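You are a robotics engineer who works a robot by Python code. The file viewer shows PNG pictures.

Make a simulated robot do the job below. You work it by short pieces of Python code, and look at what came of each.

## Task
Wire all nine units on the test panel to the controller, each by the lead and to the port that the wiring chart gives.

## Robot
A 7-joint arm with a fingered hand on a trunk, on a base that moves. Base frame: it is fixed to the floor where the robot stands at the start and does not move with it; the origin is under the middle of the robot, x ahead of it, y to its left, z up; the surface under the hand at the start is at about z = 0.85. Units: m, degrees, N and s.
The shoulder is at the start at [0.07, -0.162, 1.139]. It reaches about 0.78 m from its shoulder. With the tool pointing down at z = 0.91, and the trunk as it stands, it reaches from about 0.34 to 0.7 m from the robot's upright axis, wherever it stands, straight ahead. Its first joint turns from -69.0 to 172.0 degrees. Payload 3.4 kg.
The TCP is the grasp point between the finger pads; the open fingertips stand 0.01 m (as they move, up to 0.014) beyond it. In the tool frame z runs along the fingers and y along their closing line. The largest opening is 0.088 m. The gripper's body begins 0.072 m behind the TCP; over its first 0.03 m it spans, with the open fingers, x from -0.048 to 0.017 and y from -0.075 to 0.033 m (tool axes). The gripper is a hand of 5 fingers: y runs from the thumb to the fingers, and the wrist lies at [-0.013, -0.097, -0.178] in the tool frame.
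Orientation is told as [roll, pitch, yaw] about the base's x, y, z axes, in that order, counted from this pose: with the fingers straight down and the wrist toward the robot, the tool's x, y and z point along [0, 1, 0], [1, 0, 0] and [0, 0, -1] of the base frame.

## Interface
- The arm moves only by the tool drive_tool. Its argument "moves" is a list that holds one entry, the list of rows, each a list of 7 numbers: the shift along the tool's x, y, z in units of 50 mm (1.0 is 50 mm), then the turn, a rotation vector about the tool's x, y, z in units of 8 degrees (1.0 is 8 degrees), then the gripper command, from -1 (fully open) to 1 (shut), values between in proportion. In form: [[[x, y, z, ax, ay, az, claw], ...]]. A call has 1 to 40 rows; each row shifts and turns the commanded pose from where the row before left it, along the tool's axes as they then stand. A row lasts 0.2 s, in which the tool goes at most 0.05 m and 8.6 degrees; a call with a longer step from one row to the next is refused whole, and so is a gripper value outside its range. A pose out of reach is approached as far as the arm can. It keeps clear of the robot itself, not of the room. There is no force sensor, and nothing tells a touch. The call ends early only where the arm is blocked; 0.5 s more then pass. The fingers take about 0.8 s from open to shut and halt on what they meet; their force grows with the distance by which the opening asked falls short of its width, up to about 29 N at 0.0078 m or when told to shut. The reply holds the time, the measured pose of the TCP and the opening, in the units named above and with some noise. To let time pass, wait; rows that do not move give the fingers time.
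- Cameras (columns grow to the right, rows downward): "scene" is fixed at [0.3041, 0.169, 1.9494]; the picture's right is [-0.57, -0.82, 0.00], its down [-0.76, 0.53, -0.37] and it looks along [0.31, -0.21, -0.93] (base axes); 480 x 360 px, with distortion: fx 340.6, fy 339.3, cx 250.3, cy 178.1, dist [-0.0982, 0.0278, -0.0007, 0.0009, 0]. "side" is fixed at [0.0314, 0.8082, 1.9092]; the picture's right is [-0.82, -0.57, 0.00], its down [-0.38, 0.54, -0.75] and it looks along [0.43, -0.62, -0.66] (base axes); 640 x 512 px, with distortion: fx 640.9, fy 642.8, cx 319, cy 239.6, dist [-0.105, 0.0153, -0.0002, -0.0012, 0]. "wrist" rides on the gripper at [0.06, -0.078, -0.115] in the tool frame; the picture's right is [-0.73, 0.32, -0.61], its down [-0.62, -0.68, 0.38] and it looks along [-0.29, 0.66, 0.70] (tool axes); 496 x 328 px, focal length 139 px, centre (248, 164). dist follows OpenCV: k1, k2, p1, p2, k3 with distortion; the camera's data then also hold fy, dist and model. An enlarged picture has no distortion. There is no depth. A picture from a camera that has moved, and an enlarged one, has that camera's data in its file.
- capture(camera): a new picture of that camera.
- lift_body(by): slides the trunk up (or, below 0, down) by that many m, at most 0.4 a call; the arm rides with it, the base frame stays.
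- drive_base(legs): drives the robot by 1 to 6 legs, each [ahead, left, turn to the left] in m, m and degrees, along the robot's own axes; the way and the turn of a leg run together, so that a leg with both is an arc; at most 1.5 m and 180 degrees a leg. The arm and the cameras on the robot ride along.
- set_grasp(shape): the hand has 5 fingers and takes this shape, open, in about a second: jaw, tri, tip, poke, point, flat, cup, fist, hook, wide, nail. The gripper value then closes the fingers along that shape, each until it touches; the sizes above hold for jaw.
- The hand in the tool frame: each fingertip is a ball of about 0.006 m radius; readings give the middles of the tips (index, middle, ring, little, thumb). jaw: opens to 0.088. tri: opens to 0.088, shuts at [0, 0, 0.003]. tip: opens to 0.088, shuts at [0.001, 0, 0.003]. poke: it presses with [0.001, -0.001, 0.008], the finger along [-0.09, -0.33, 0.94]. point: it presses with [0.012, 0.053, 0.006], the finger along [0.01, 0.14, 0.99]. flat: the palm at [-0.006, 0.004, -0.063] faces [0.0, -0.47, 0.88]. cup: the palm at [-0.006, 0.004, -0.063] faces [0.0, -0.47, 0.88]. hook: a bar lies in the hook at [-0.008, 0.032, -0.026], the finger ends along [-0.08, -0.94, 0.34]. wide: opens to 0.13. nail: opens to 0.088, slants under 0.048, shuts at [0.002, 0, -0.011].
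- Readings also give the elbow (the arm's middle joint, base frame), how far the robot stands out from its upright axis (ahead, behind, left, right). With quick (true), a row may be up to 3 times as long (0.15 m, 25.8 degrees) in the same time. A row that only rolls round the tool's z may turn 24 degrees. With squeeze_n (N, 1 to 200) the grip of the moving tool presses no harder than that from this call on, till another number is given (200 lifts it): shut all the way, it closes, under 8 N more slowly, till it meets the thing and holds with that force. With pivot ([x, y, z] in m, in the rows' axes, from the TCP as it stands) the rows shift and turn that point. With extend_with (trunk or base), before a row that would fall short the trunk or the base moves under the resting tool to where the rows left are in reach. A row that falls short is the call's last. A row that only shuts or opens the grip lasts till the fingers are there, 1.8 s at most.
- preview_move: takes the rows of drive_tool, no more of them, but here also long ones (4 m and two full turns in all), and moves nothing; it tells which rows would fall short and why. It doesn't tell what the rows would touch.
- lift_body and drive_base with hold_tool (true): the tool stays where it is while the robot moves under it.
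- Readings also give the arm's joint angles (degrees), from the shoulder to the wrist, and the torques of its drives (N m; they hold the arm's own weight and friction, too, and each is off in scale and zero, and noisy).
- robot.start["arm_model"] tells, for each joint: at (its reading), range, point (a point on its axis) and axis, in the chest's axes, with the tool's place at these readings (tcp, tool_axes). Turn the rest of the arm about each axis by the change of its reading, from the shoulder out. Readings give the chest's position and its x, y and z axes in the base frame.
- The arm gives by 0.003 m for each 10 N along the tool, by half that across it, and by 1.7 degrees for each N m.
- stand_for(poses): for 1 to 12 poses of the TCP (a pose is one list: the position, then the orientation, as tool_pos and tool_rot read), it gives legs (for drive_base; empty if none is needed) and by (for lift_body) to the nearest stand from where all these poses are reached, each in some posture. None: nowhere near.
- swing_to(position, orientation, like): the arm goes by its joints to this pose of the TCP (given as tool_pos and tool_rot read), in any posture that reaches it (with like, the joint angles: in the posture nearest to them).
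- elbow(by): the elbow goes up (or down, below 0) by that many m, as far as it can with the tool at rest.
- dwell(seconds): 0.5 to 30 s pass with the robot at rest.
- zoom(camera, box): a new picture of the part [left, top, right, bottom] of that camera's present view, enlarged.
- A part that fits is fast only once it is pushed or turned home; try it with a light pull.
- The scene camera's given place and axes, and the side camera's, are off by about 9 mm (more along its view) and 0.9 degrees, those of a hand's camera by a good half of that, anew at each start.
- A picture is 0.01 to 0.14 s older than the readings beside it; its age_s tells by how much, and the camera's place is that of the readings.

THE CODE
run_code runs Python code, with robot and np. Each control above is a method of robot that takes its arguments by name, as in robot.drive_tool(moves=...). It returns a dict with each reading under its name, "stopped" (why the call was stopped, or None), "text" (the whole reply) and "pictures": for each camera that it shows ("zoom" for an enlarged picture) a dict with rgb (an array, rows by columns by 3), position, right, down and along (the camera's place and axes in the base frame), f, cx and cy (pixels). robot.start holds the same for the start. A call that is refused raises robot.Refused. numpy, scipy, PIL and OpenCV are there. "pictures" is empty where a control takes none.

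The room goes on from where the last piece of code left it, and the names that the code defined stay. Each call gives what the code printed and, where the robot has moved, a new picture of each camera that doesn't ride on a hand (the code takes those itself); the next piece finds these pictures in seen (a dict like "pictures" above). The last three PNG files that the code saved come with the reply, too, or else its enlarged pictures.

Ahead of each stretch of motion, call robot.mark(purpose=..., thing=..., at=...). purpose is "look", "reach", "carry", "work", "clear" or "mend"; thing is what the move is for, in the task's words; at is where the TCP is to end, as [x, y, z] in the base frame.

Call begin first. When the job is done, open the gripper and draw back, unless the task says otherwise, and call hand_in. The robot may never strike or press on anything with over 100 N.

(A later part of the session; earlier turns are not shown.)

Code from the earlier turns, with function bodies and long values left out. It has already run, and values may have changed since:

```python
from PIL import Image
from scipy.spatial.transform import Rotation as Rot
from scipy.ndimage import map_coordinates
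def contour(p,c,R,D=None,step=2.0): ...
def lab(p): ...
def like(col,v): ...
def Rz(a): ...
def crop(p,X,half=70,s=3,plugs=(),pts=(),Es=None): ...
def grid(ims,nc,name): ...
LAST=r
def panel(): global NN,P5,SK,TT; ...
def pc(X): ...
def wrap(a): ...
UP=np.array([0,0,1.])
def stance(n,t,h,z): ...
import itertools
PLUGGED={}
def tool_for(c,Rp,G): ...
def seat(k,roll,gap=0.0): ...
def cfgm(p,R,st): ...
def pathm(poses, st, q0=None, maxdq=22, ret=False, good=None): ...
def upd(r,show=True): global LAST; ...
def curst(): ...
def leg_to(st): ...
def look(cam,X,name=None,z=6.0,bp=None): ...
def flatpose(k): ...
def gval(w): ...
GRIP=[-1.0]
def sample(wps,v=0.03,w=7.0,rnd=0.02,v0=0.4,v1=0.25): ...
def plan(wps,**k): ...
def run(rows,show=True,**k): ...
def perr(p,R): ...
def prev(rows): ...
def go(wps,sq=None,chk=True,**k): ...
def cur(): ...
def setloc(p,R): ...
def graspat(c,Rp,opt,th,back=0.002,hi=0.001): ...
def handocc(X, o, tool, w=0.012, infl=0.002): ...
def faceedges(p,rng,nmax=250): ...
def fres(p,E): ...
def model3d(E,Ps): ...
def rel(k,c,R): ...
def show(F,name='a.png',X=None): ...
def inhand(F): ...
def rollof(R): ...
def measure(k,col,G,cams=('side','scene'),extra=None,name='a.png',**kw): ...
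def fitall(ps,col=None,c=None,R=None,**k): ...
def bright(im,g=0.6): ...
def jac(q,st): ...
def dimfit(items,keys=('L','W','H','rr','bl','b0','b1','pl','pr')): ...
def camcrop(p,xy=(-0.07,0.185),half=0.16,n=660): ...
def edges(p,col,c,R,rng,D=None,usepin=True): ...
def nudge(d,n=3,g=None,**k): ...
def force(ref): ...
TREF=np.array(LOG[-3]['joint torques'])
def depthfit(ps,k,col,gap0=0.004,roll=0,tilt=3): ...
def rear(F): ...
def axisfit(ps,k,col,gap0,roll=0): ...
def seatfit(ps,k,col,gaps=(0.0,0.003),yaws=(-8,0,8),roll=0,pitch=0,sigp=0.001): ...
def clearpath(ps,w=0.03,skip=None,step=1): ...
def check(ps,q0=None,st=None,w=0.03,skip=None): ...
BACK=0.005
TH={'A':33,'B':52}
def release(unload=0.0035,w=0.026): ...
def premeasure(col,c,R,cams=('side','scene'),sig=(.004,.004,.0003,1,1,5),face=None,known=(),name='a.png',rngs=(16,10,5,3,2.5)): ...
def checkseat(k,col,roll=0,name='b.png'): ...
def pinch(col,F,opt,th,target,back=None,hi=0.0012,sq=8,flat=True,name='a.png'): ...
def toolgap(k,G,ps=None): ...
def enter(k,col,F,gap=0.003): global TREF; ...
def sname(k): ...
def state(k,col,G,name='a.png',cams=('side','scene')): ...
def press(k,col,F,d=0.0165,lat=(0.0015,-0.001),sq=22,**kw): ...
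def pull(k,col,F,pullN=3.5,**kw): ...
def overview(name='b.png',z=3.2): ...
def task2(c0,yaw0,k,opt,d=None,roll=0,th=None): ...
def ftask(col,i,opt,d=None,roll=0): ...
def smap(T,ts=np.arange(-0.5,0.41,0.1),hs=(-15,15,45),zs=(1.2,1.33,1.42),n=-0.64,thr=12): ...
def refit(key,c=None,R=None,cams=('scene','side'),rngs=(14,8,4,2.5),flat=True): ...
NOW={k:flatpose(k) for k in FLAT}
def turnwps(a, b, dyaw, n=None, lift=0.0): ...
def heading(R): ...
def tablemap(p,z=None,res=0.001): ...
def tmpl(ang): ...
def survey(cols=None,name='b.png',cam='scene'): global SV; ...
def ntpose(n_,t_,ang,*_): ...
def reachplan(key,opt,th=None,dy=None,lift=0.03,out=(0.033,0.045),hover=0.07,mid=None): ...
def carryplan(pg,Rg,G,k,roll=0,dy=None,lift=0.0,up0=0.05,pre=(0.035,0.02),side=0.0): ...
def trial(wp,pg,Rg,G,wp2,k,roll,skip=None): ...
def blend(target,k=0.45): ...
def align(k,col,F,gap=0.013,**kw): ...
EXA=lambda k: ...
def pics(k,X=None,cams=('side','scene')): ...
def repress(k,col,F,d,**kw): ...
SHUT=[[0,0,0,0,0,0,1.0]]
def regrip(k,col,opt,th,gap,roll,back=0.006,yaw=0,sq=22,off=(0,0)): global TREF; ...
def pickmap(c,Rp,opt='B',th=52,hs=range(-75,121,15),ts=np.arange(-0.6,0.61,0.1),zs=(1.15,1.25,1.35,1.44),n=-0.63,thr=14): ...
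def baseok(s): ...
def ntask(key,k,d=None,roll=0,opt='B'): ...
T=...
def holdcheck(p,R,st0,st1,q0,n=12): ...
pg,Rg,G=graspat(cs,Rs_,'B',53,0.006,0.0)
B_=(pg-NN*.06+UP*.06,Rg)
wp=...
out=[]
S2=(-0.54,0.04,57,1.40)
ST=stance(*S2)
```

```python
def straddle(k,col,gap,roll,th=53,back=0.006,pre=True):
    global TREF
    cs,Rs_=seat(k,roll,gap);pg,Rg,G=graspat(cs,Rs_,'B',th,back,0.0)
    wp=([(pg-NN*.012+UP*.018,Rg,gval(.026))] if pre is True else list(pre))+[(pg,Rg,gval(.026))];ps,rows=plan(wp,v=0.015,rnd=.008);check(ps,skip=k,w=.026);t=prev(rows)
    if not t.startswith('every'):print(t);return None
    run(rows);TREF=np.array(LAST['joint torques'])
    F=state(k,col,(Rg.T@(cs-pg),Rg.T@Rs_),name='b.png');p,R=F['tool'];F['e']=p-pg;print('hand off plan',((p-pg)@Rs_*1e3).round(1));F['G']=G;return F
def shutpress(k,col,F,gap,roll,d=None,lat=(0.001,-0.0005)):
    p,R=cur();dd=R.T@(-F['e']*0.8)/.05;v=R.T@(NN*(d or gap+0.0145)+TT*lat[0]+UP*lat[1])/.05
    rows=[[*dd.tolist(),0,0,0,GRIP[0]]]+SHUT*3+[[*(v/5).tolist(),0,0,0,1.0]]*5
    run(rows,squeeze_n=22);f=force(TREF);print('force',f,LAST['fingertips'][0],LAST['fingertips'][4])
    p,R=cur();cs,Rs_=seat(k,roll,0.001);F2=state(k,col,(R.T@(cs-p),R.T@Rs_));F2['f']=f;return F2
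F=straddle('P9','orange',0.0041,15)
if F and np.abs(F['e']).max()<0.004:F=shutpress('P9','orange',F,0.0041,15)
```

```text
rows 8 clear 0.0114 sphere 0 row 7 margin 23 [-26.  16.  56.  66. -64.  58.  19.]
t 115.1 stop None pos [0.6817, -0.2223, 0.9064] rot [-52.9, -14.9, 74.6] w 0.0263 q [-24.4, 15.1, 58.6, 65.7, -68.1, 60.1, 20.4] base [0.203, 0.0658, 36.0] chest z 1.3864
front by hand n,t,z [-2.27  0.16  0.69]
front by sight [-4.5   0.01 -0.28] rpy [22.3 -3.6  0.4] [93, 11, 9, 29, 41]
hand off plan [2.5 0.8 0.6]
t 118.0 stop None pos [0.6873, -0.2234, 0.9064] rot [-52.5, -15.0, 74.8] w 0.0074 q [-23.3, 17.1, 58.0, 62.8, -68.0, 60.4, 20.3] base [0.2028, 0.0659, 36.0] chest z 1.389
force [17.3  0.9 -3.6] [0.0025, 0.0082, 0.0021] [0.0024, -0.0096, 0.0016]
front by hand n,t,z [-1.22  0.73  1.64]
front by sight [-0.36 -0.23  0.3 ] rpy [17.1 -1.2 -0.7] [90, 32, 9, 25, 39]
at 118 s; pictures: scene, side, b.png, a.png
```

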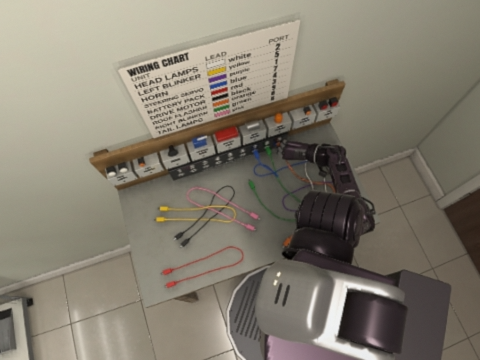

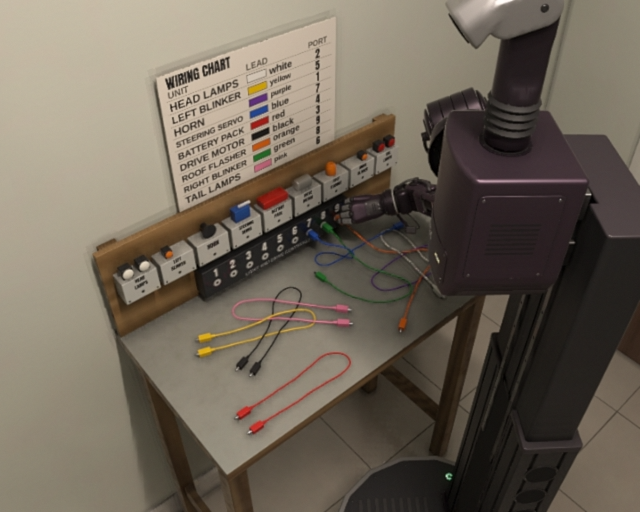

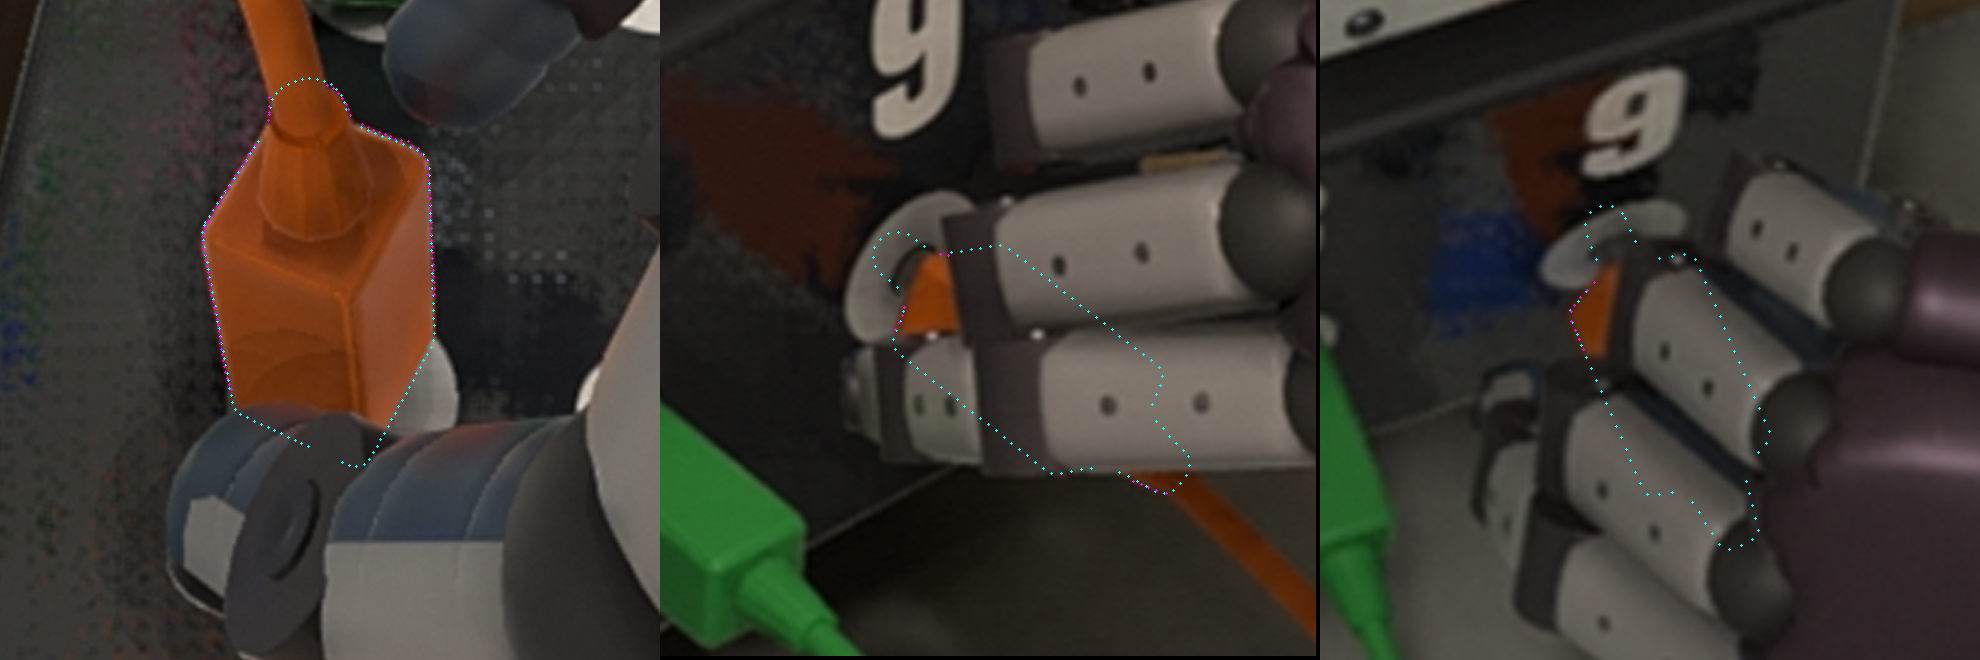

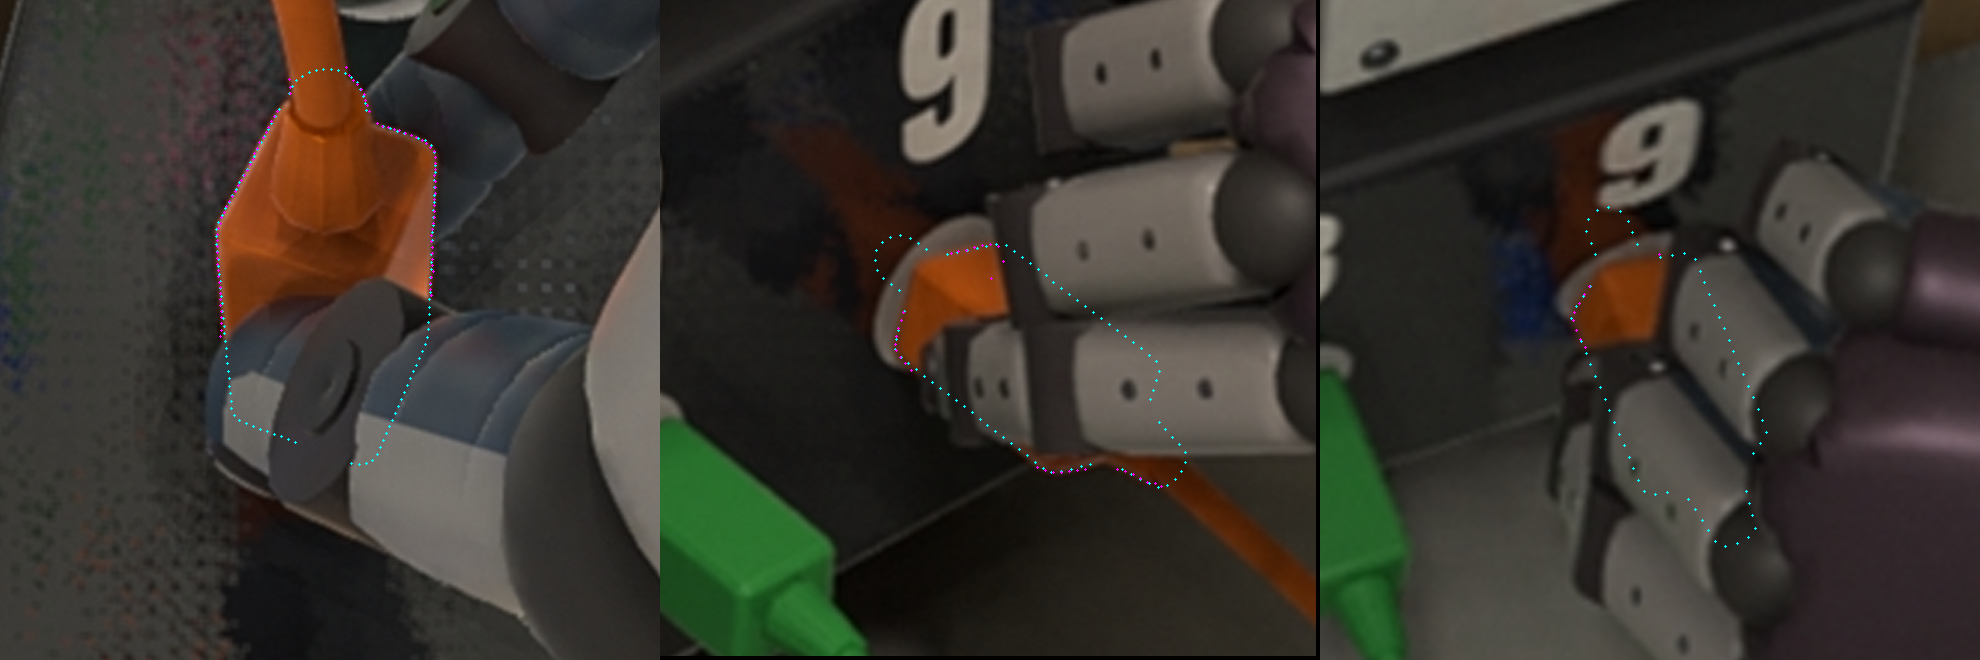

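```python
F=repress('P9','orange',F,NN*.002);F=pull('P9','orange',F,3.0);PLUGGED['P9']='orange'
```

```text
t 119.1 stop None pos [0.6891, -0.2254, 0.9064] rot [-52.5, -14.9, 74.9] w 0.0077 q [-23.0, 17.6, 57.9, 62.4, -68.0, 60.3, 20.4] base [0.203, 0.0658, 36.0] chest z 1.389
force [18.4  1.2 -3.6] tips [0.0025, 0.0082, 0.0021] [0.0033, -0.0117, 0.003]
front by hand n,t,z [2.03 0.09 0.67]
front by sight [-0.23 -0.3   0.38] rpy [17.7 -0.8 -0.7] [94, 30, 6, 30, 39]
pinch in plug frame [0.8 0.3 1.2]
t 120.3 stop None pos [0.6885, -0.2243, 0.9056] rot [-52.8, -15.0, 74.9] w 0.0075 q [-23.9, 16.2, 58.2, 64.1, -67.4, 60.2, 19.8] base [0.2032, 0.0658, 36.0] chest z 1.3875
pull force [-1.8  1.8 -2.3]
front by hand n,t,z [-4.2   0.9  -0.74]
front by sight [-0.52 -0.29  0.38] rpy [17.1 -2.7 -0.5] [89, 27, 9, 29, 38]
at 120 s; pictures: scene, side, a.png
```

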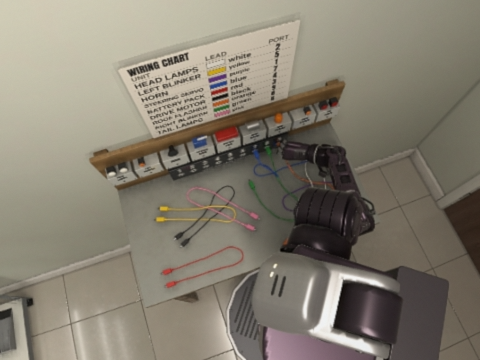

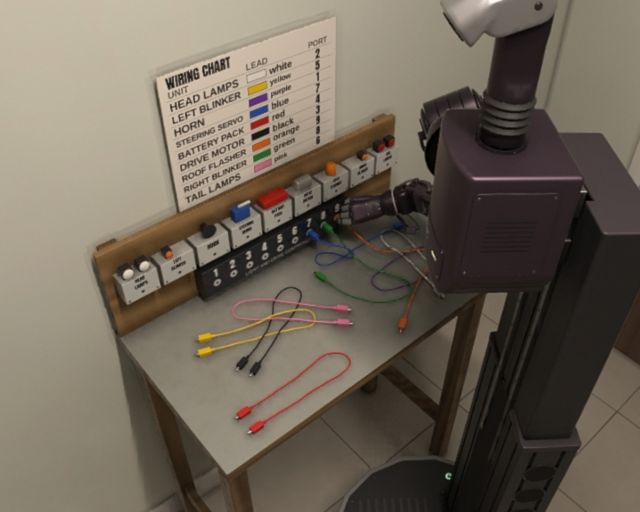

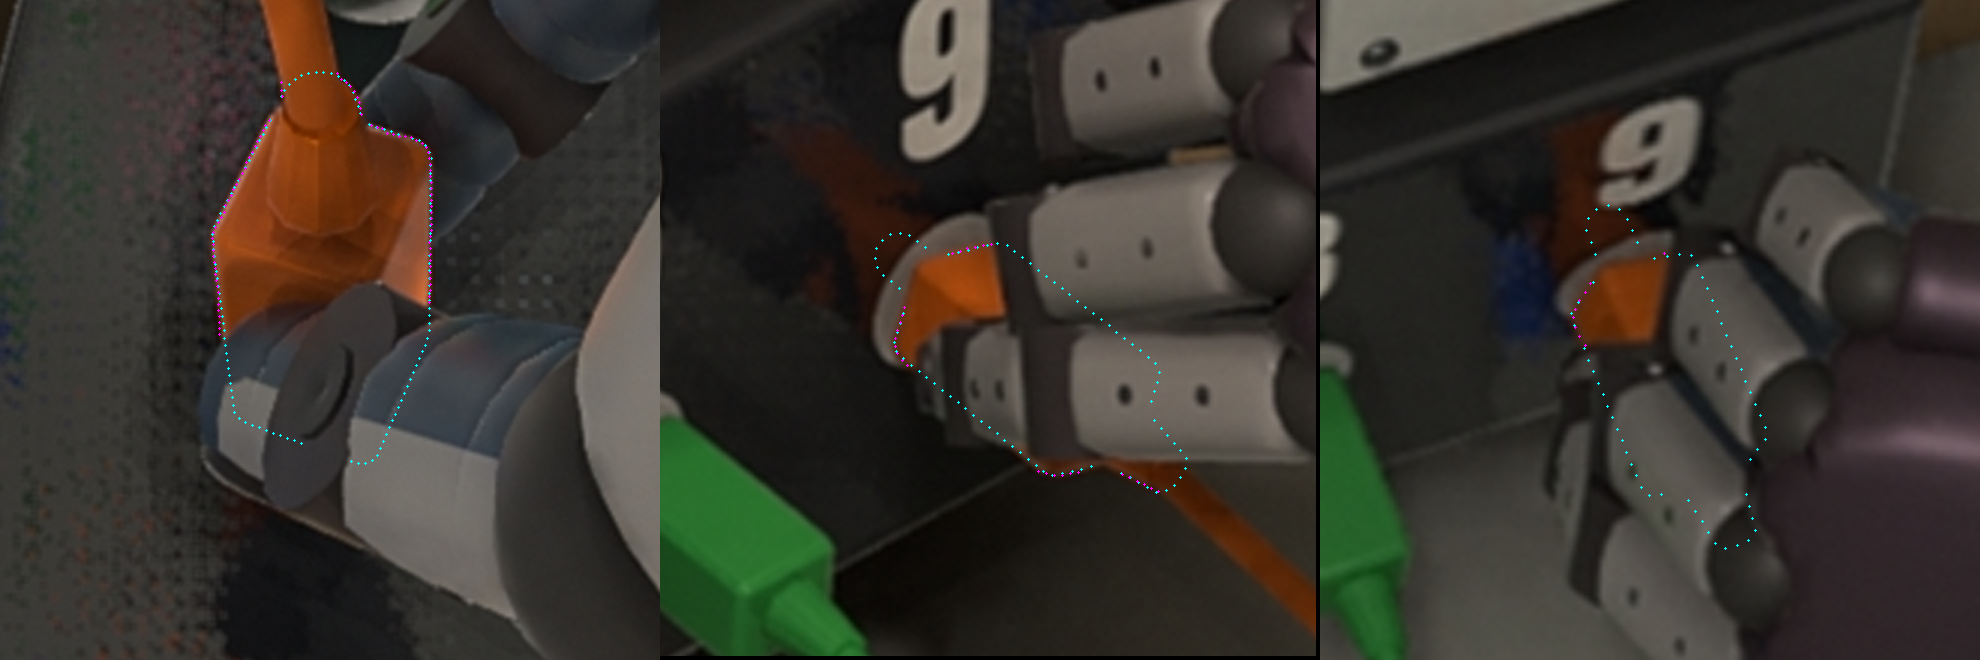

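```python
release(0.001,0.024);p,R=cur();pg,Rg,G=graspat(*seat('P8',1,0.0008),'B',53,0.006,0.0)
robot.mark(purpose='work',thing='plug of the green lead, press flush in port 8',at=[float(a) for a in pg])
F=straddle('P8','green',0.0008,1,pre=[(p-NN*.014+UP*.026,R,gval(.024)),(pg-NN*.014+UP*.026,Rg,gval(.024))])
if F and np.abs(F['e']).max()<0.004:F=shutpress('P8','green',F,0.0008,1)
```

```text
rows 9 clear 0.0043 sphere 5 row 0 margin 21 [-27.  11.  49.  83. -87.  43.  33.]
t 124.1 stop None pos [0.6929, -0.1795, 0.9041] rot [-53.4, -1.3, 75.1] w 0.0269 q [-27.5, 11.7, 48.3, 82.7, -84.2, 42.2, 30.8] base [0.203, 0.0658, 36.0] chest z 1.3899
front by hand n,t,z [-3.07  1.28 -0.49]
front by sight [-3.51  0.43  0.29] rpy [ 1.5 -2.5  1.9] [79, 6, 0, 29, 51]
hand off plan [-2.3 -1.4 -0.6]
t 127.0 stop None pos [0.7001, -0.1802, 0.9067] rot [-53.0, -1.3, 75.3] w 0.0066 q [-26.2, 13.7, 47.6, 80.6, -84.5, 42.3, 31.8] base [0.2027, 0.0659, 36.0] chest z 1.3904
force [19.5  1.2 -5.5] [0.0006, 0.0077, 0.0032] [0.0015, -0.0106, 0.0022]
front by hand n,t,z [-1.12  0.21  1.6 ]
front by sight [-1.74  0.92  0.74] rpy [ 0.6 -1.2 -0.8] [94, 0, 0, 37, 57]
at 127 s; pictures: scene, side, b.png, a.png
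```

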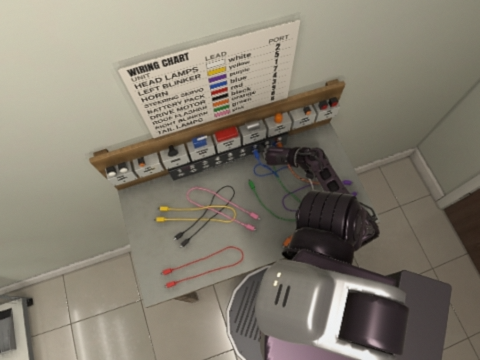

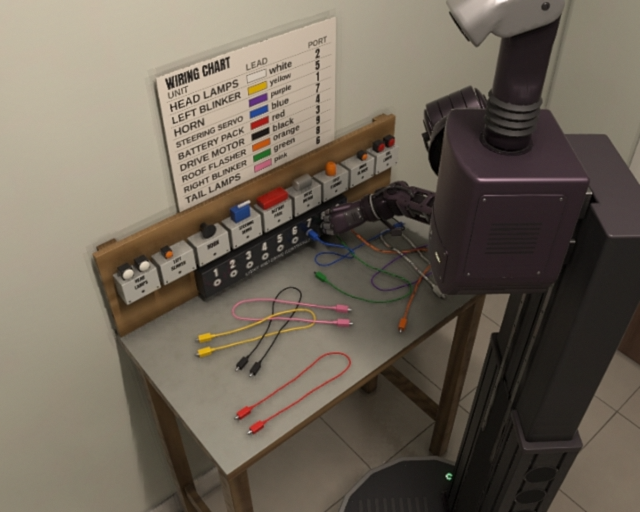

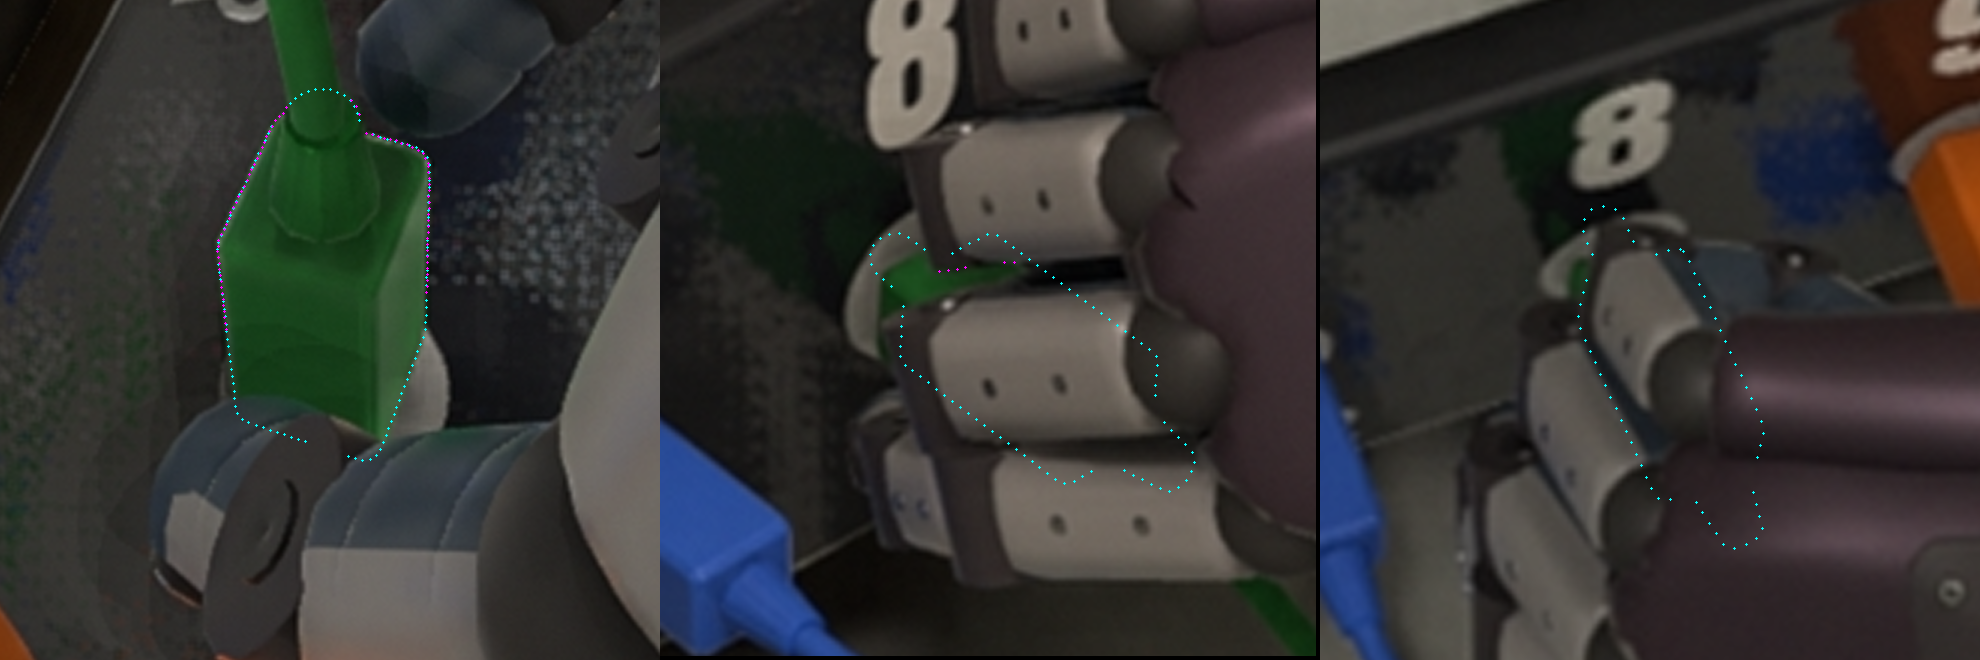

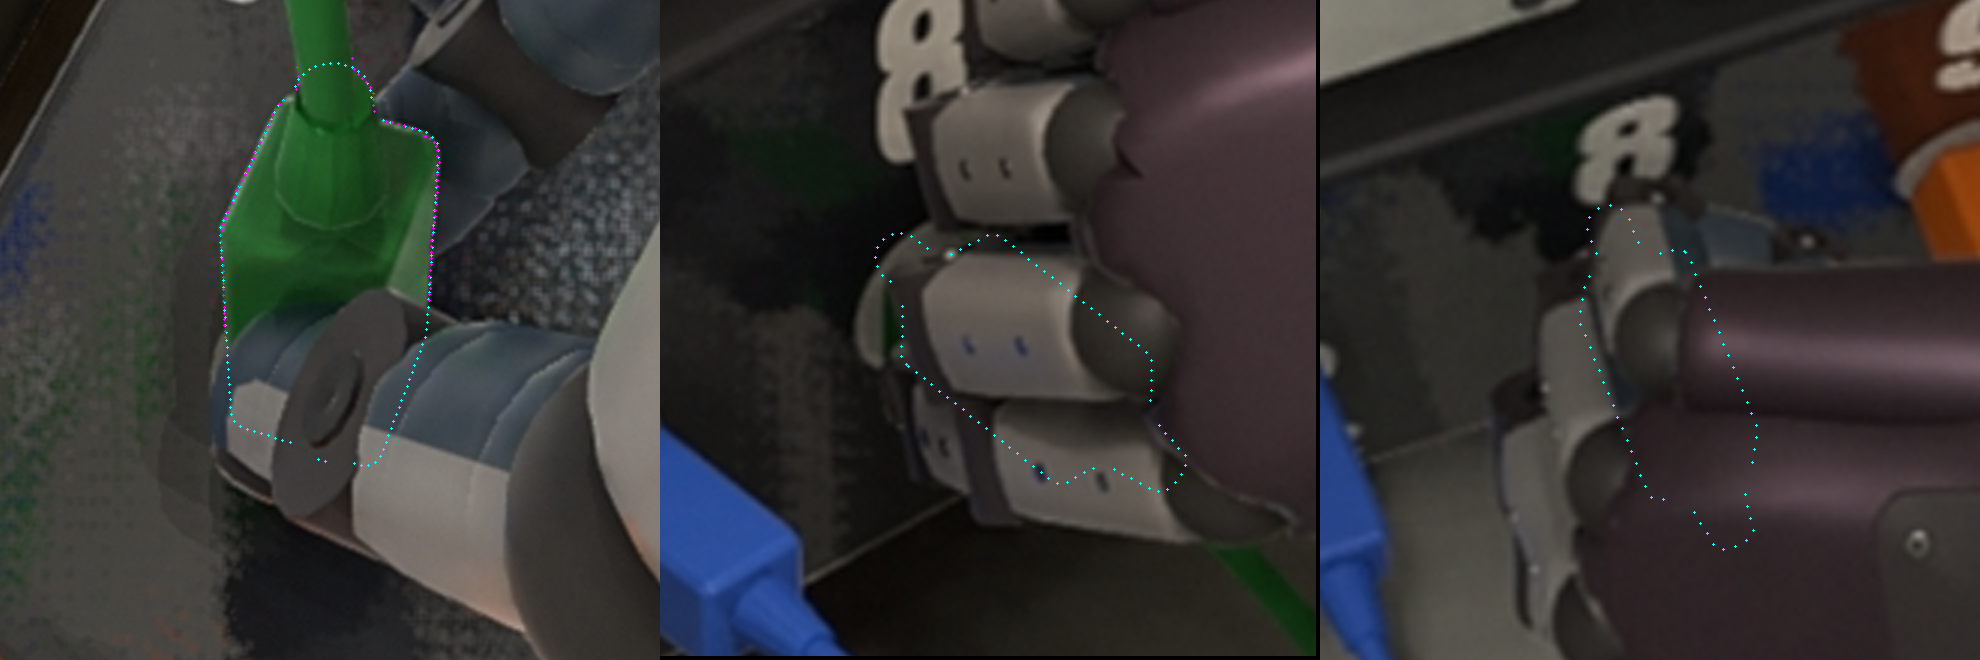

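```python
nudge(-NN*.0133,3,show=False);print(force(TREF));release(0.0,0.024)
grid(refit(('white',0),cams=('side',)),2,'a.png')
NOW['white',0]=flatpose(('white',0))
wp,pg,Rg,G=reachplan(('white',0),'B',dy=168,lift=0.03,out=(0.025,0.05));wp[0]=(*wp[0][:2],gval(.024));wp[1]=(*wp[1][:2],gval(.03))
wp2=carryplan(pg,Rg,G,'P2',-12,dy=-168,lift=0.02,side=0.03)
trial(wp,pg,Rg,G,wp2,'P2',-12,'P8')
Q,m=cfgm(*wp[-2][:2],curst())
for b in range(4):
    for j in range(0,90,2):
        if m[b,j]>10:print(b,j,Q[b,j].round(),round(m[b,j]))
```

```text
[ 0.3  2.  -2.2]
('white', 0) n,t,z [-0.3071  0.2135  0.8587] rpy [  0.   -0.  158.2] rel yaw 173 moved 1.8 [19]
rows 29 clear 0.0116 sphere 0 row 0 margin 3 [  1.  67. -73.  84. -85.  75. -44.]
every row is in reach
rows 31 clear 0.0108 sphere 5 row 30 margin 12 [ -5.  27. -11.  91.  -8. -35. -32.]
32 every row is in reach
0 18 [  45.    0.  127.   97. -102.  -68.   35.] 13
0 20 [  49.    4.  133.   97. -107.  -61.   37.] 14
0 48 [  50.   74. -134.   97.  109.  -60.  137.] 13
0 50 [  32.   77. -110.   97.  103.  -66.  139.] 15
1 18 [  45.    0.  127.   97.   78.   68. -145.] 13
1 20 [  49.    4.  133.   97.   73.   61. -143.] 14
1 48 [  50.   74. -134.   97.  -71.   60.  -43.] 13
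1 50 [  32.   77. -110.   97.  -77.   66.  -41.] 15
at 130 s; pictures: scene, side, a.png
```

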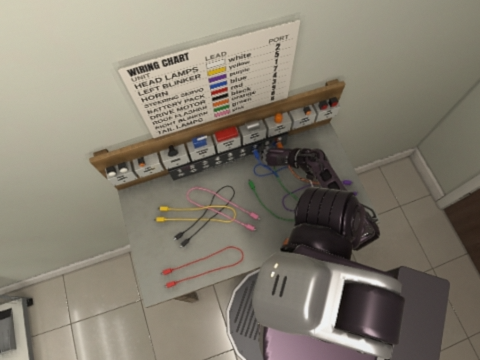

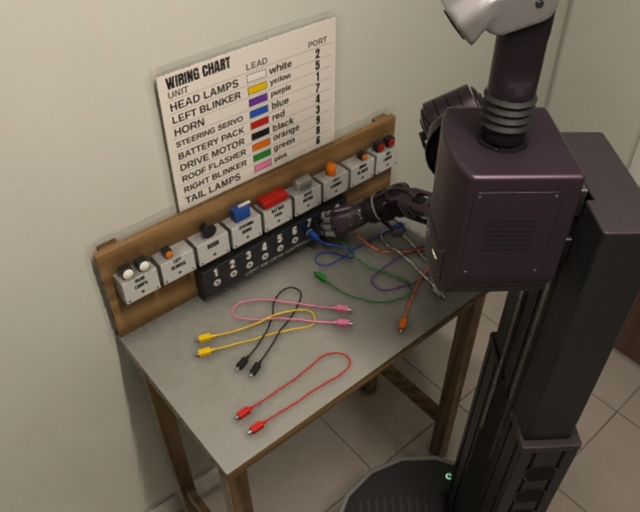

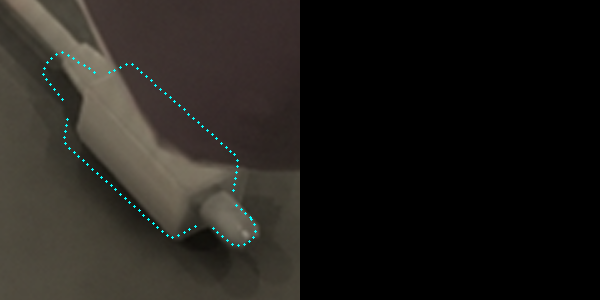

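```python
def _edges(p,col,c,R,rng,D=None,usepin=True):
    ct=contour(p,c,R,D);I=lab(p)
    if len(ct)==0:return np.zeros((0,9))
    ts=np.arange(-rng-3,rng+3.01,0.5);xy=ct[:,None,4:6]+ts[None,:,None]*ct[:,None,6:8]
    V=np.stack([map_coordinates(I[...,k],[xy[...,1],xy[...,0]],order=1,cval=np.nan) for k in range(3)],-1)
    out=[];grey=col in('white','black');lk=None if grey else like(col,V);pri=np.exp(-0.5*(ts/(rng*0.8))**2)
    for i,row in enumerate(ct):
        v=V[i]
        if np.isnan(v).any():continue
        ispin=row[0]==1
        if ispin and not usepin:continue
        w=np.array([1,0,0]) if ispin else np.array([1,.7,.7]) if grey else np.array([0.25,1,1])
        g=np.zeros(len(ts));g[1:-1]=np.linalg.norm((v[2:]-v[:-2])*w,axis=1);sc=g.copy()
        if grey and not ispin:
            dl=np.zeros(len(ts));dl[1:-1]=(v[:-2,0]-v[2:,0])*(1 if col=='white' else -1);sc=np.minimum(sc,8)+0.1*sc;sc*=np.where(dl>0,1,0.45)
            C=np.hypot(v[:,1],v[:,2]);sc[5:]*=np.clip((26-C[:-5])/6,0,1) if col=='white' else np.clip((42-v[:-5,0])/10,0,1)*np.clip((14-C[:-5])/4,0,1)
        elif not ispin:sc[5:-5]*=lk[i][:-10]*(1-lk[i][10:])
        sc[:6]=0;sc[-6:]=0;sc=sc*pri;j=sc.argmax()
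        if sc[j]<(1.3 if grey else 2.0):continue
        j=j-2+g[j-2:j+3].argmax();den=g[j-1]-2*g[j]+g[j+1]
        t=ts[j]+(np.clip(0.25*(g[j-1]-g[j+1])/den,-.5,.5) if den<0 else 0)
        q=row[4:6]+t*row[6:8];out.append(np.r_[row[:4],q,row[6:8],0.4 if ispin else 1])
    return np.array(out).reshape(-1,9)
p,R=cur()
for dz in(0,0.04):
  st=curst();st[3]+=dz
  for hov,lift in((0.07,0.03),(0.05,0.0),(0.045,0.015)):
    wp,pg,Rg,G=reachplan(('white',0),'B',dy=168,lift=lift,out=(0.025,0.05),hover=hov);wp2=carryplan(pg,Rg,G,'P2',-15,dy=-168,lift=lift,side=0.03,up0=hov)
    ps=plan(wp)[0];ps2=sample([(pg,Rg,1)]+wp2,v=.025)
    print(dz,hov,lift,round(pathm([x[:2] for x in ps],st,maxdq=25)),round(pathm([x[:2] for x in ps2],st,maxdq=25)),round(clearpath(ps[2:])[0],3))
```

```text
0 0.07 0.03 7 17 0.019
0 0.05 0.0 4 19 0.019
0 0.045 0.015 5 19 0.019
0.04 0.07 0.03 4 21 0.019
0.04 0.05 0.0 -99 20 0.019
0.04 0.045 0.015 1 20 0.019
at 130 s; pictures: none, as the robot has not moved
```

```python
def turnwps(a,b,dyaw,n=None,lift=0.0,lead=1.0,bow=(0,0)):
    Rr=(Rz(dyaw)@a[1]).T@b[1];w=Rot.from_matrix(Rr).as_rotvec();n=n or max(4,int(abs(dyaw)/15)+1);out=[]
    for s in np.linspace(0,1,n+1)[1:]:
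        u=1-(1-s)**lead if lead>=1 else s**(1/lead)
        out.append((a[0]+(b[0]-a[0])*u+(UP*lift+NN*bow[0]+TT*bow[1])*4*s*(1-s),Rz(dyaw*s)@a[1]@Rot.from_rotvec(w*s).as_matrix()))
    return out
def reachplan(key,opt='B',th=None,dy=None,lift=0.02,out=(0.025,0.05),hover=0.06,w=0.03,**k):
    p,R=cur();c,Rp=NOW[key];pg,Rg,G=graspat(c,Rp,opt,th or TH[opt],BACK,0.0012)
    A_=(p-NN*out[0]+UP*out[1],R);B_=(pg+UP*hover,Rg);T_=turnwps(A_,B_,wrap(heading(Rg)-heading(R)) if dy is None else dy,lift=lift,**k)
    return [(*A_,gval(.024)),(*T_[0],gval(w))]+T_[1:]+[(pg+UP*.018,Rg)],pg,Rg,G
def carryplan(pg,Rg,G,k,roll=0,dy=None,lift=0.01,up0=0.05,pre=(0.035,0.025),side=0.0,**kw):
    pa,Ra=tool_for(*seat(k,roll,0.019),G);A_=(pg+UP*up0,Rg);B_=(pa-NN*pre[0]+UP*pre[1]+TT*side,Ra)
    return [A_]+turnwps(A_,B_,wrap(heading(Ra)-heading(Rg)) if dy is None else dy,lift=lift,**kw)+[(pa-NN*.016+UP*.002,Ra),(pa,Ra)]
for lead in(1.6,2.5):
  for bow in((0,0),(-0.04,0),(0,-0.06),(-.04,-.06)):
    wp,pg,Rg,G=reachplan(('white',0),dy=168,lead=lead,bow=bow,lift=0.01,hover=0.05);ps=plan(wp)[0]
    print(lead,bow,round(pathm([x[:2] for x in ps],curst(),q0=np.array(LAST['joint angles']),maxdq=25)),len(ps))
```

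```text
1.6 (0, 0) 6 29
1.6 (-0.04, 0) 3 29
1.6 (0, -0.06) 10 29
1.6 (-0.04, -0.06) 7 29
2.5 (0, 0) 4 29
2.5 (-0.04, 0) 1 29
2.5 (0, -0.06) 7 29
2.5 (-0.04, -0.06) 5 29
at 130 s; pictures: none, as the robot has not moved
```

```python
res_=[]
for lead in(0.7,1.0,1.4):
  for bow in((0,-0.06),(0,-0.12),(.03,-.12),(0,-.18)):
    wp,pg,Rg,G=reachplan(('white',0),dy=168,lead=lead,bow=bow,lift=0.01,hover=0.05);ps=plan(wp)[0]
    res_.append((round(pathm([x[:2] for x in ps],curst(),q0=np.array(LAST['joint angles']),maxdq=25)),lead,bow,round(clearpath(ps[3:])[0],3)))
print(res_);_,lead,bow,_=max(res_,key=lambda a:a[0]-abs(a[2][1])*20)
wp,pg,Rg,G=reachplan(('white',0),dy=168,lead=lead,bow=bow,lift=0.01,hover=0.05);wp2=carryplan(pg,Rg,G,'P2',-12,dy=-168,lift=0.015,side=0.03)
print(lead,bow)
if trial(wp,pg,Rg,G,wp2,'P2',-12,'P8'):
    robot.mark(purpose='reach',thing='plug of the white lead',at=[float(a) for a in pg]);wp[-1]=(pg+UP*.022,Rg);go(wp)
    F=premeasure('white',*NOW['white',0],cams=());print(F['tool'][0]-wp[-1][0]);checkseat('P8','green',0,'b.png');checkseat('P9','orange',17,'c.png')
```

```text
[(9, 0.7, (0, -0.06), np.float64(-0.009)), (13, 0.7, (0, -0.12), np.float64(-0.009)), (-99, 0.7, (0.03, -0.12), np.float64(-0.038)), (14, 0.7, (0, -0.18), np.float64(-0.009)), (13, 1.0, (0, -0.06), np.float64(0.019)), (17, 1.0, (0, -0.12), np.float64(0.019)), (13, 1.0, (0.03, -0.12), np.float64(-0.007)), (17, 1.0, (0, -0.18), np.float64(0.019)), (11, 1.4, (0, -0.06), np.float64(0.019)), (17, 1.4, (0, -0.12), np.float64(0.019)), (18, 1.4, (0.03, -0.12), np.float64(0.019)), (19, 1.4, (0, -0.18), np.float64(0.019))]
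1.4 (0.03, -0.12)
rows 29 clear 0.0113 sphere 0 row 0 margin 18 [  37.   65. -125.   84.  -66.   58.  -49.]
every row is in reach
rows 31 clear 0.0108 sphere 5 row 30 margin 19 [ -5.  27. -11.  91.  -8. -35. -32.]
32 every row is in reach
t 135.8 stop None pos [0.397, -0.1898, 0.8835] rot [-52.4, -0.5, -115.8] w 0.0287 q [-0.1, 67.8, -72.3, 85.0, -84.5, 74.8, -42.9] base [0.203, 0.0658, 36.0] chest z 1.3904
err n,t,z mm [-3.16  1.59 -0.57] rot [-0.17  0.57 -0.54]
cam shift [-0.1  -0.01 -0.06] sd [0.53 1.12 1.13] face [(0, None)]
plug [('wrist', 143, 0.21)] sd [1.31 1.17 0.29 0.59 0.29 0.46]
plug moved mm [-1.  -0.6  0. ] turned [ 0.2  2.7 -0.3]
[-0.0032 -0.0016 -0.0004]
P8 green front [-0.14  0.12 -0.29] rpy [-0.9 -2.  -0.1] [90, 65]
P9 orange front [-0.05  0.04 -0.27] rpy [13.2 -2.1 -0.4] [89, 66]
at 136 s; pictures: scene, side, a.png, b.png, c.png
```

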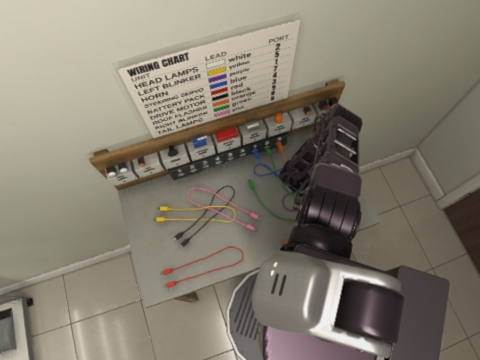

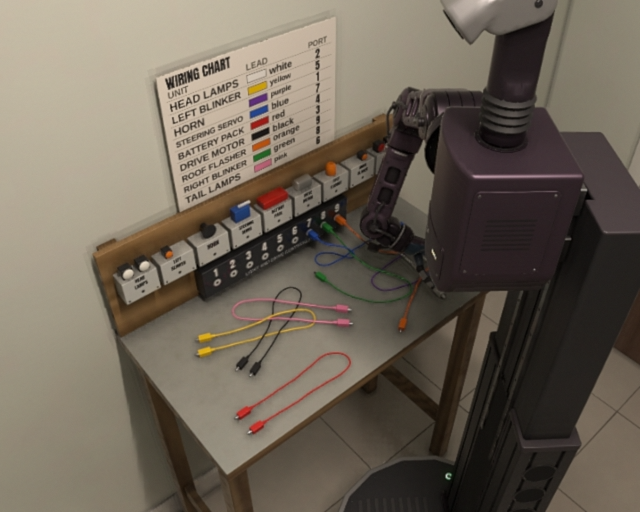

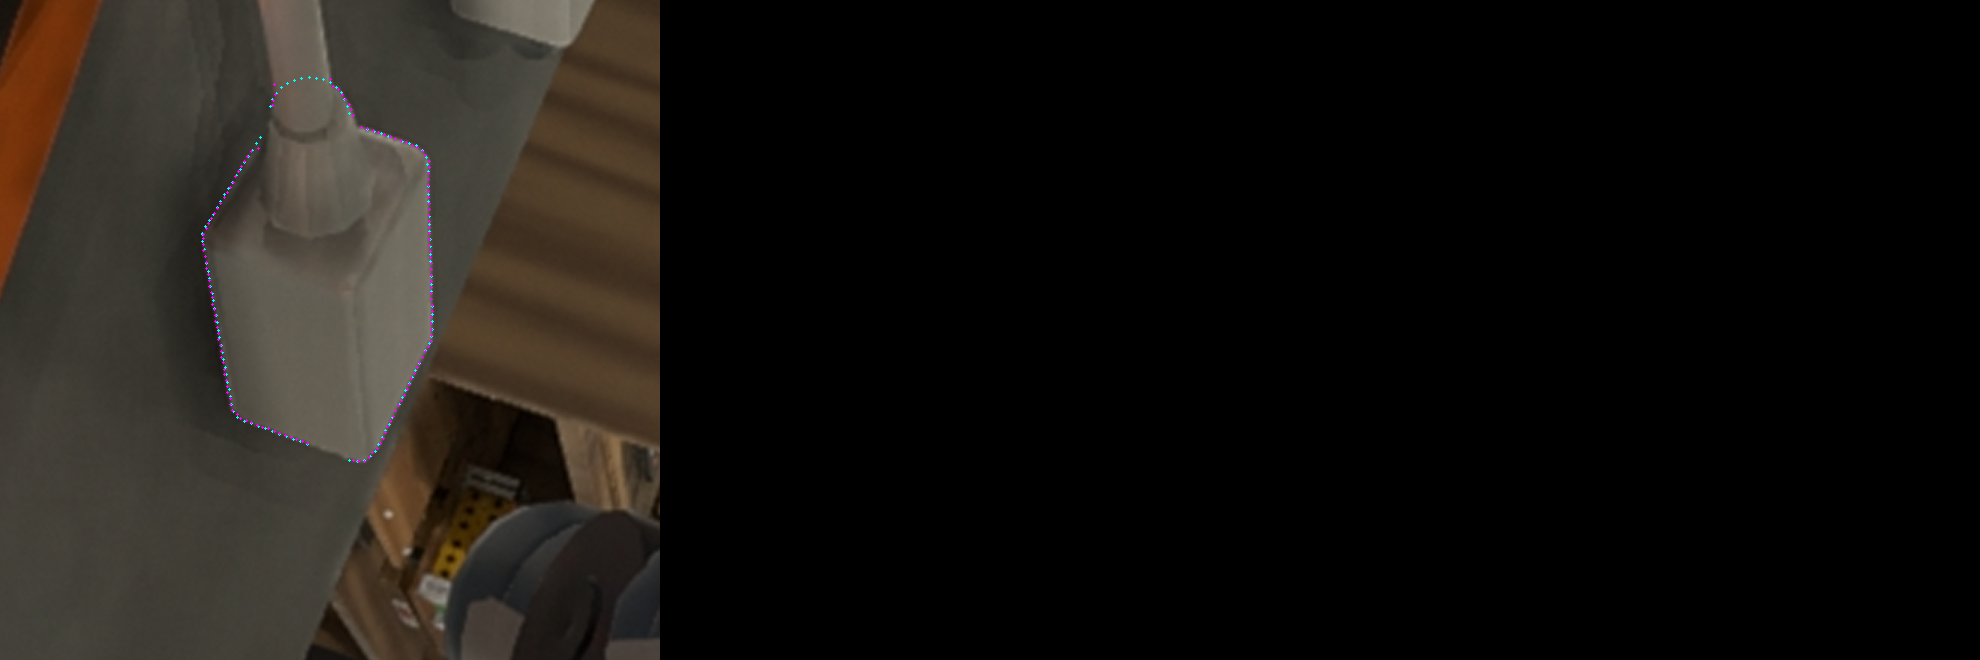

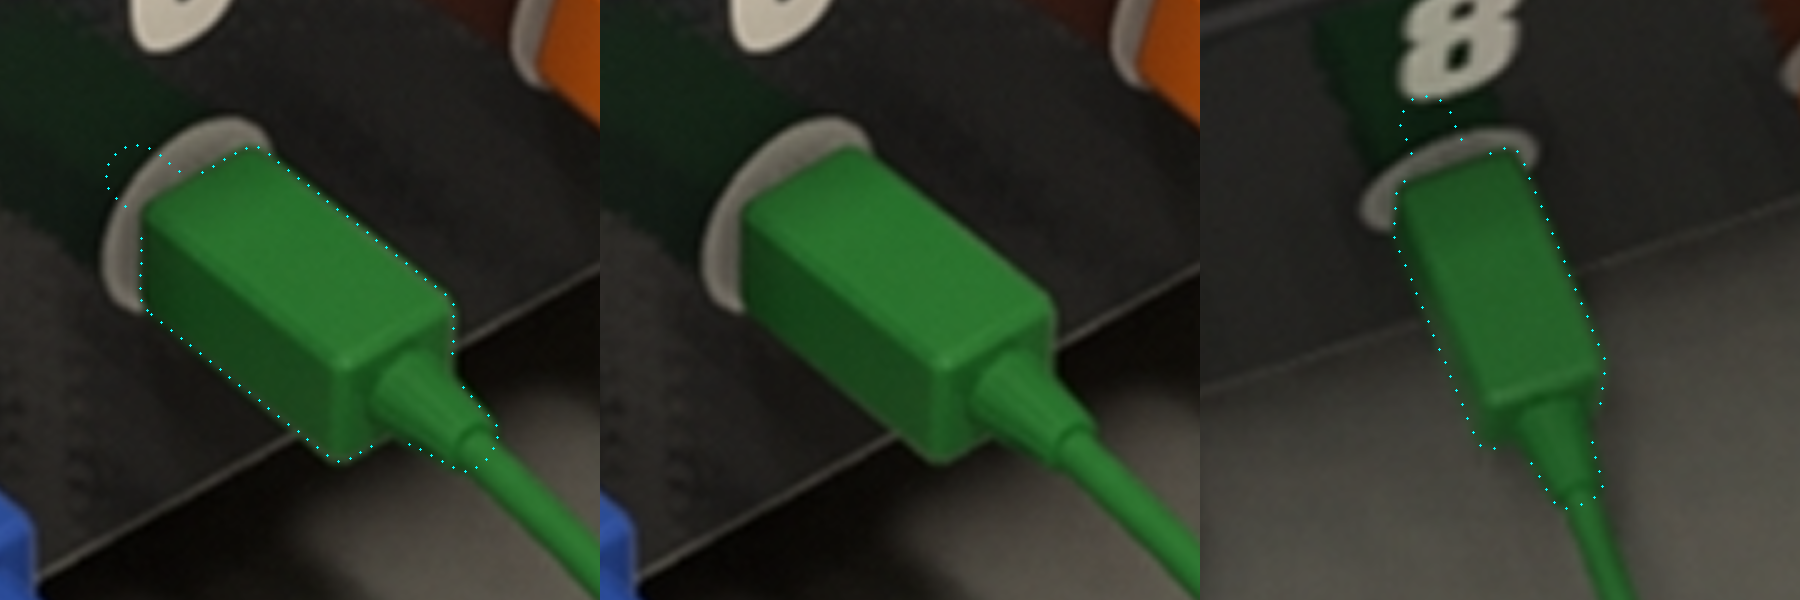

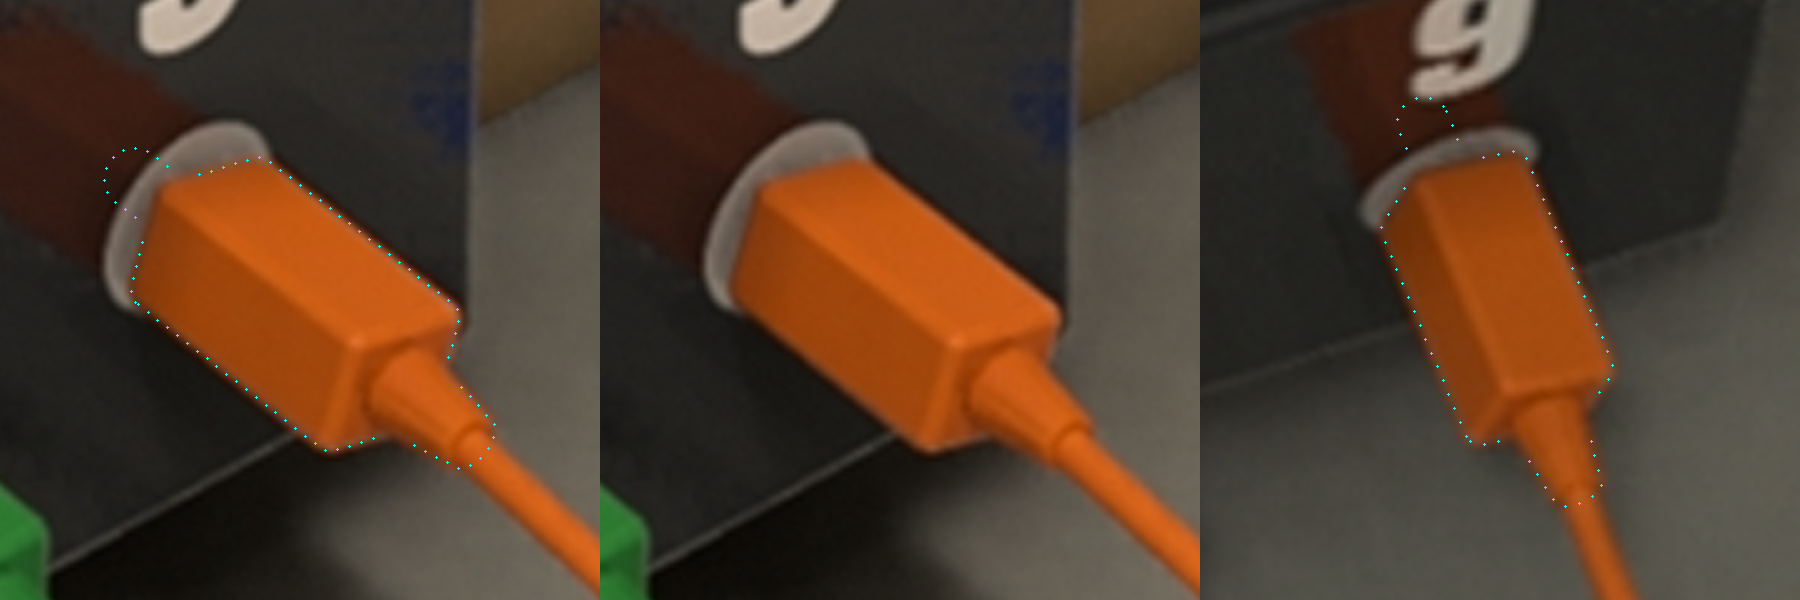

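```python
def pinch(col,F,opt,th,target,back=None,hi=0.0012,sq=8,flat=True,name='a.png',k=0.5):
    c,R=F['c'],F['R']
    if flat:R=Rz(np.degrees(np.arctan2(R[1,0],R[0,0])))
    pg,Rg,G=graspat(c,R,opt,th,BACK if back is None else back,hi);blend(target,k)
    ps,rows=plan([(pg,Rg)],v=0.008);run(rows+[[0,0,0,0,0,0,GRIP[0]]]+SHUT*4,squeeze_n=sq);setloc(pg,Rg)
    print('tips',LAST['fingertips'][0],LAST['fingertips'][4]);w=look('wrist',c,z=5);F2=fitall([w],col,c,F['R'],sig=(.0015,.0015,.0004,6,3,6),rngs=(12,8,4,2.5),quiet=True)
    G2=inhand(F2);print('in hand vs plan mm',((G2[0]-G[0])@G[1]*1e3).round(1),'turned',Rot.from_matrix(G[1].T@G2[1]).as_euler('xyz',degrees=True).round(1),[len(E) for p,E in F2['Es']])
    Image.fromarray(crop(w,F2['c'],110,2,[(F2['c'],F2['R'])],Es=F2['Es'][0][1])).save(name)
    ok=np.abs(Rot.from_matrix(G[1].T@G2[1]).as_euler('xyz',degrees=True)).max()<12 and np.linalg.norm(G2[0]-G[0])<0.005
    return pg,Rg,G2,ok
def carry(col,k,pg,Rg,G,roll=0,v=0.022,**kw):
    robot.mark(purpose='carry',thing='plug of the %s lead to %s'%(col,sname(k)),at=[float(a) for a in tool_for(*seat(k,roll),G)[0]])
    wp=carryplan(pg,Rg,G,k,roll,**kw);check(plan(wp,v=v)[0],w=.012)
    if go(wp,v=v):return measure(k,col,G)
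pg,Rg,G,ok=pinch('white',F,'B',TH['B'],wp[-1],name='b.png')
if ok:F=carry('white','P2',pg,Rg,G,-5,dy=-168,lift=0.015,side=0.03);overview('c.png')
```

```text
t 139.1 stop None pos [0.4014, -0.189, 0.8616] rot [-52.1, -0.5, -115.8] w 0.0073 q [3.4, 64.3, -76.3, 78.8, -83.6, 73.9, -45.1] base [0.203, 0.0658, 36.0] chest z 1.39
tips [0.0012, 0.0091, 0.0025] [0.0006, -0.0105, 0.0029]
in hand vs plan mm [-0.3 -0.5 -0.1] turned [-0.6  3.1 -1. ] [97]
rows 31 clear 0.0126 sphere 0 row 0 margin 15 [  47.   53. -113.   93.  147.   59. -118.]
t 146.3 stop None pos [0.7477, 0.0806, 0.9074] rot [-54.8, 4.6, 75.8] w 0.0074 q [3.6, 47.2, -46.5, 92.5, 143.8, 39.9, -153.8] base [0.203, 0.0658, 36.0] chest z 1.3894
err n,t,z mm [-0.04 -0.48 -0.85] rot [-0.1   0.2  -0.08]
cam shift [ 0.67 -0.23  1.97] sd [0.24 0.25 0.24] face [(68, 0.31), (9, 0.34), (302, 0.2)]
plug [('wrist', 85, 0.21), ('side', 31, 0.37), ('scene', 33, 0.47), ('wrist', 69, 0.29), ('wrist', 42, 0.23)] sd [0.14 0.08 0.09 0.51 0.34 0.46]
tip rel. socket n,t,z mm [-7.03 -1.13  2.24] roll,pitch,yaw [-4.7 -3.8  1.4]
in hand moved mm [1.77 0.85 0.07] turned [ 0.5 -4.1  1.2] tips [0.0012, 0.0091, 0.0025] [0.0006, -0.0105, 0.0029]
at 146 s; pictures: scene, side, b.png, a.png, c.png
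```

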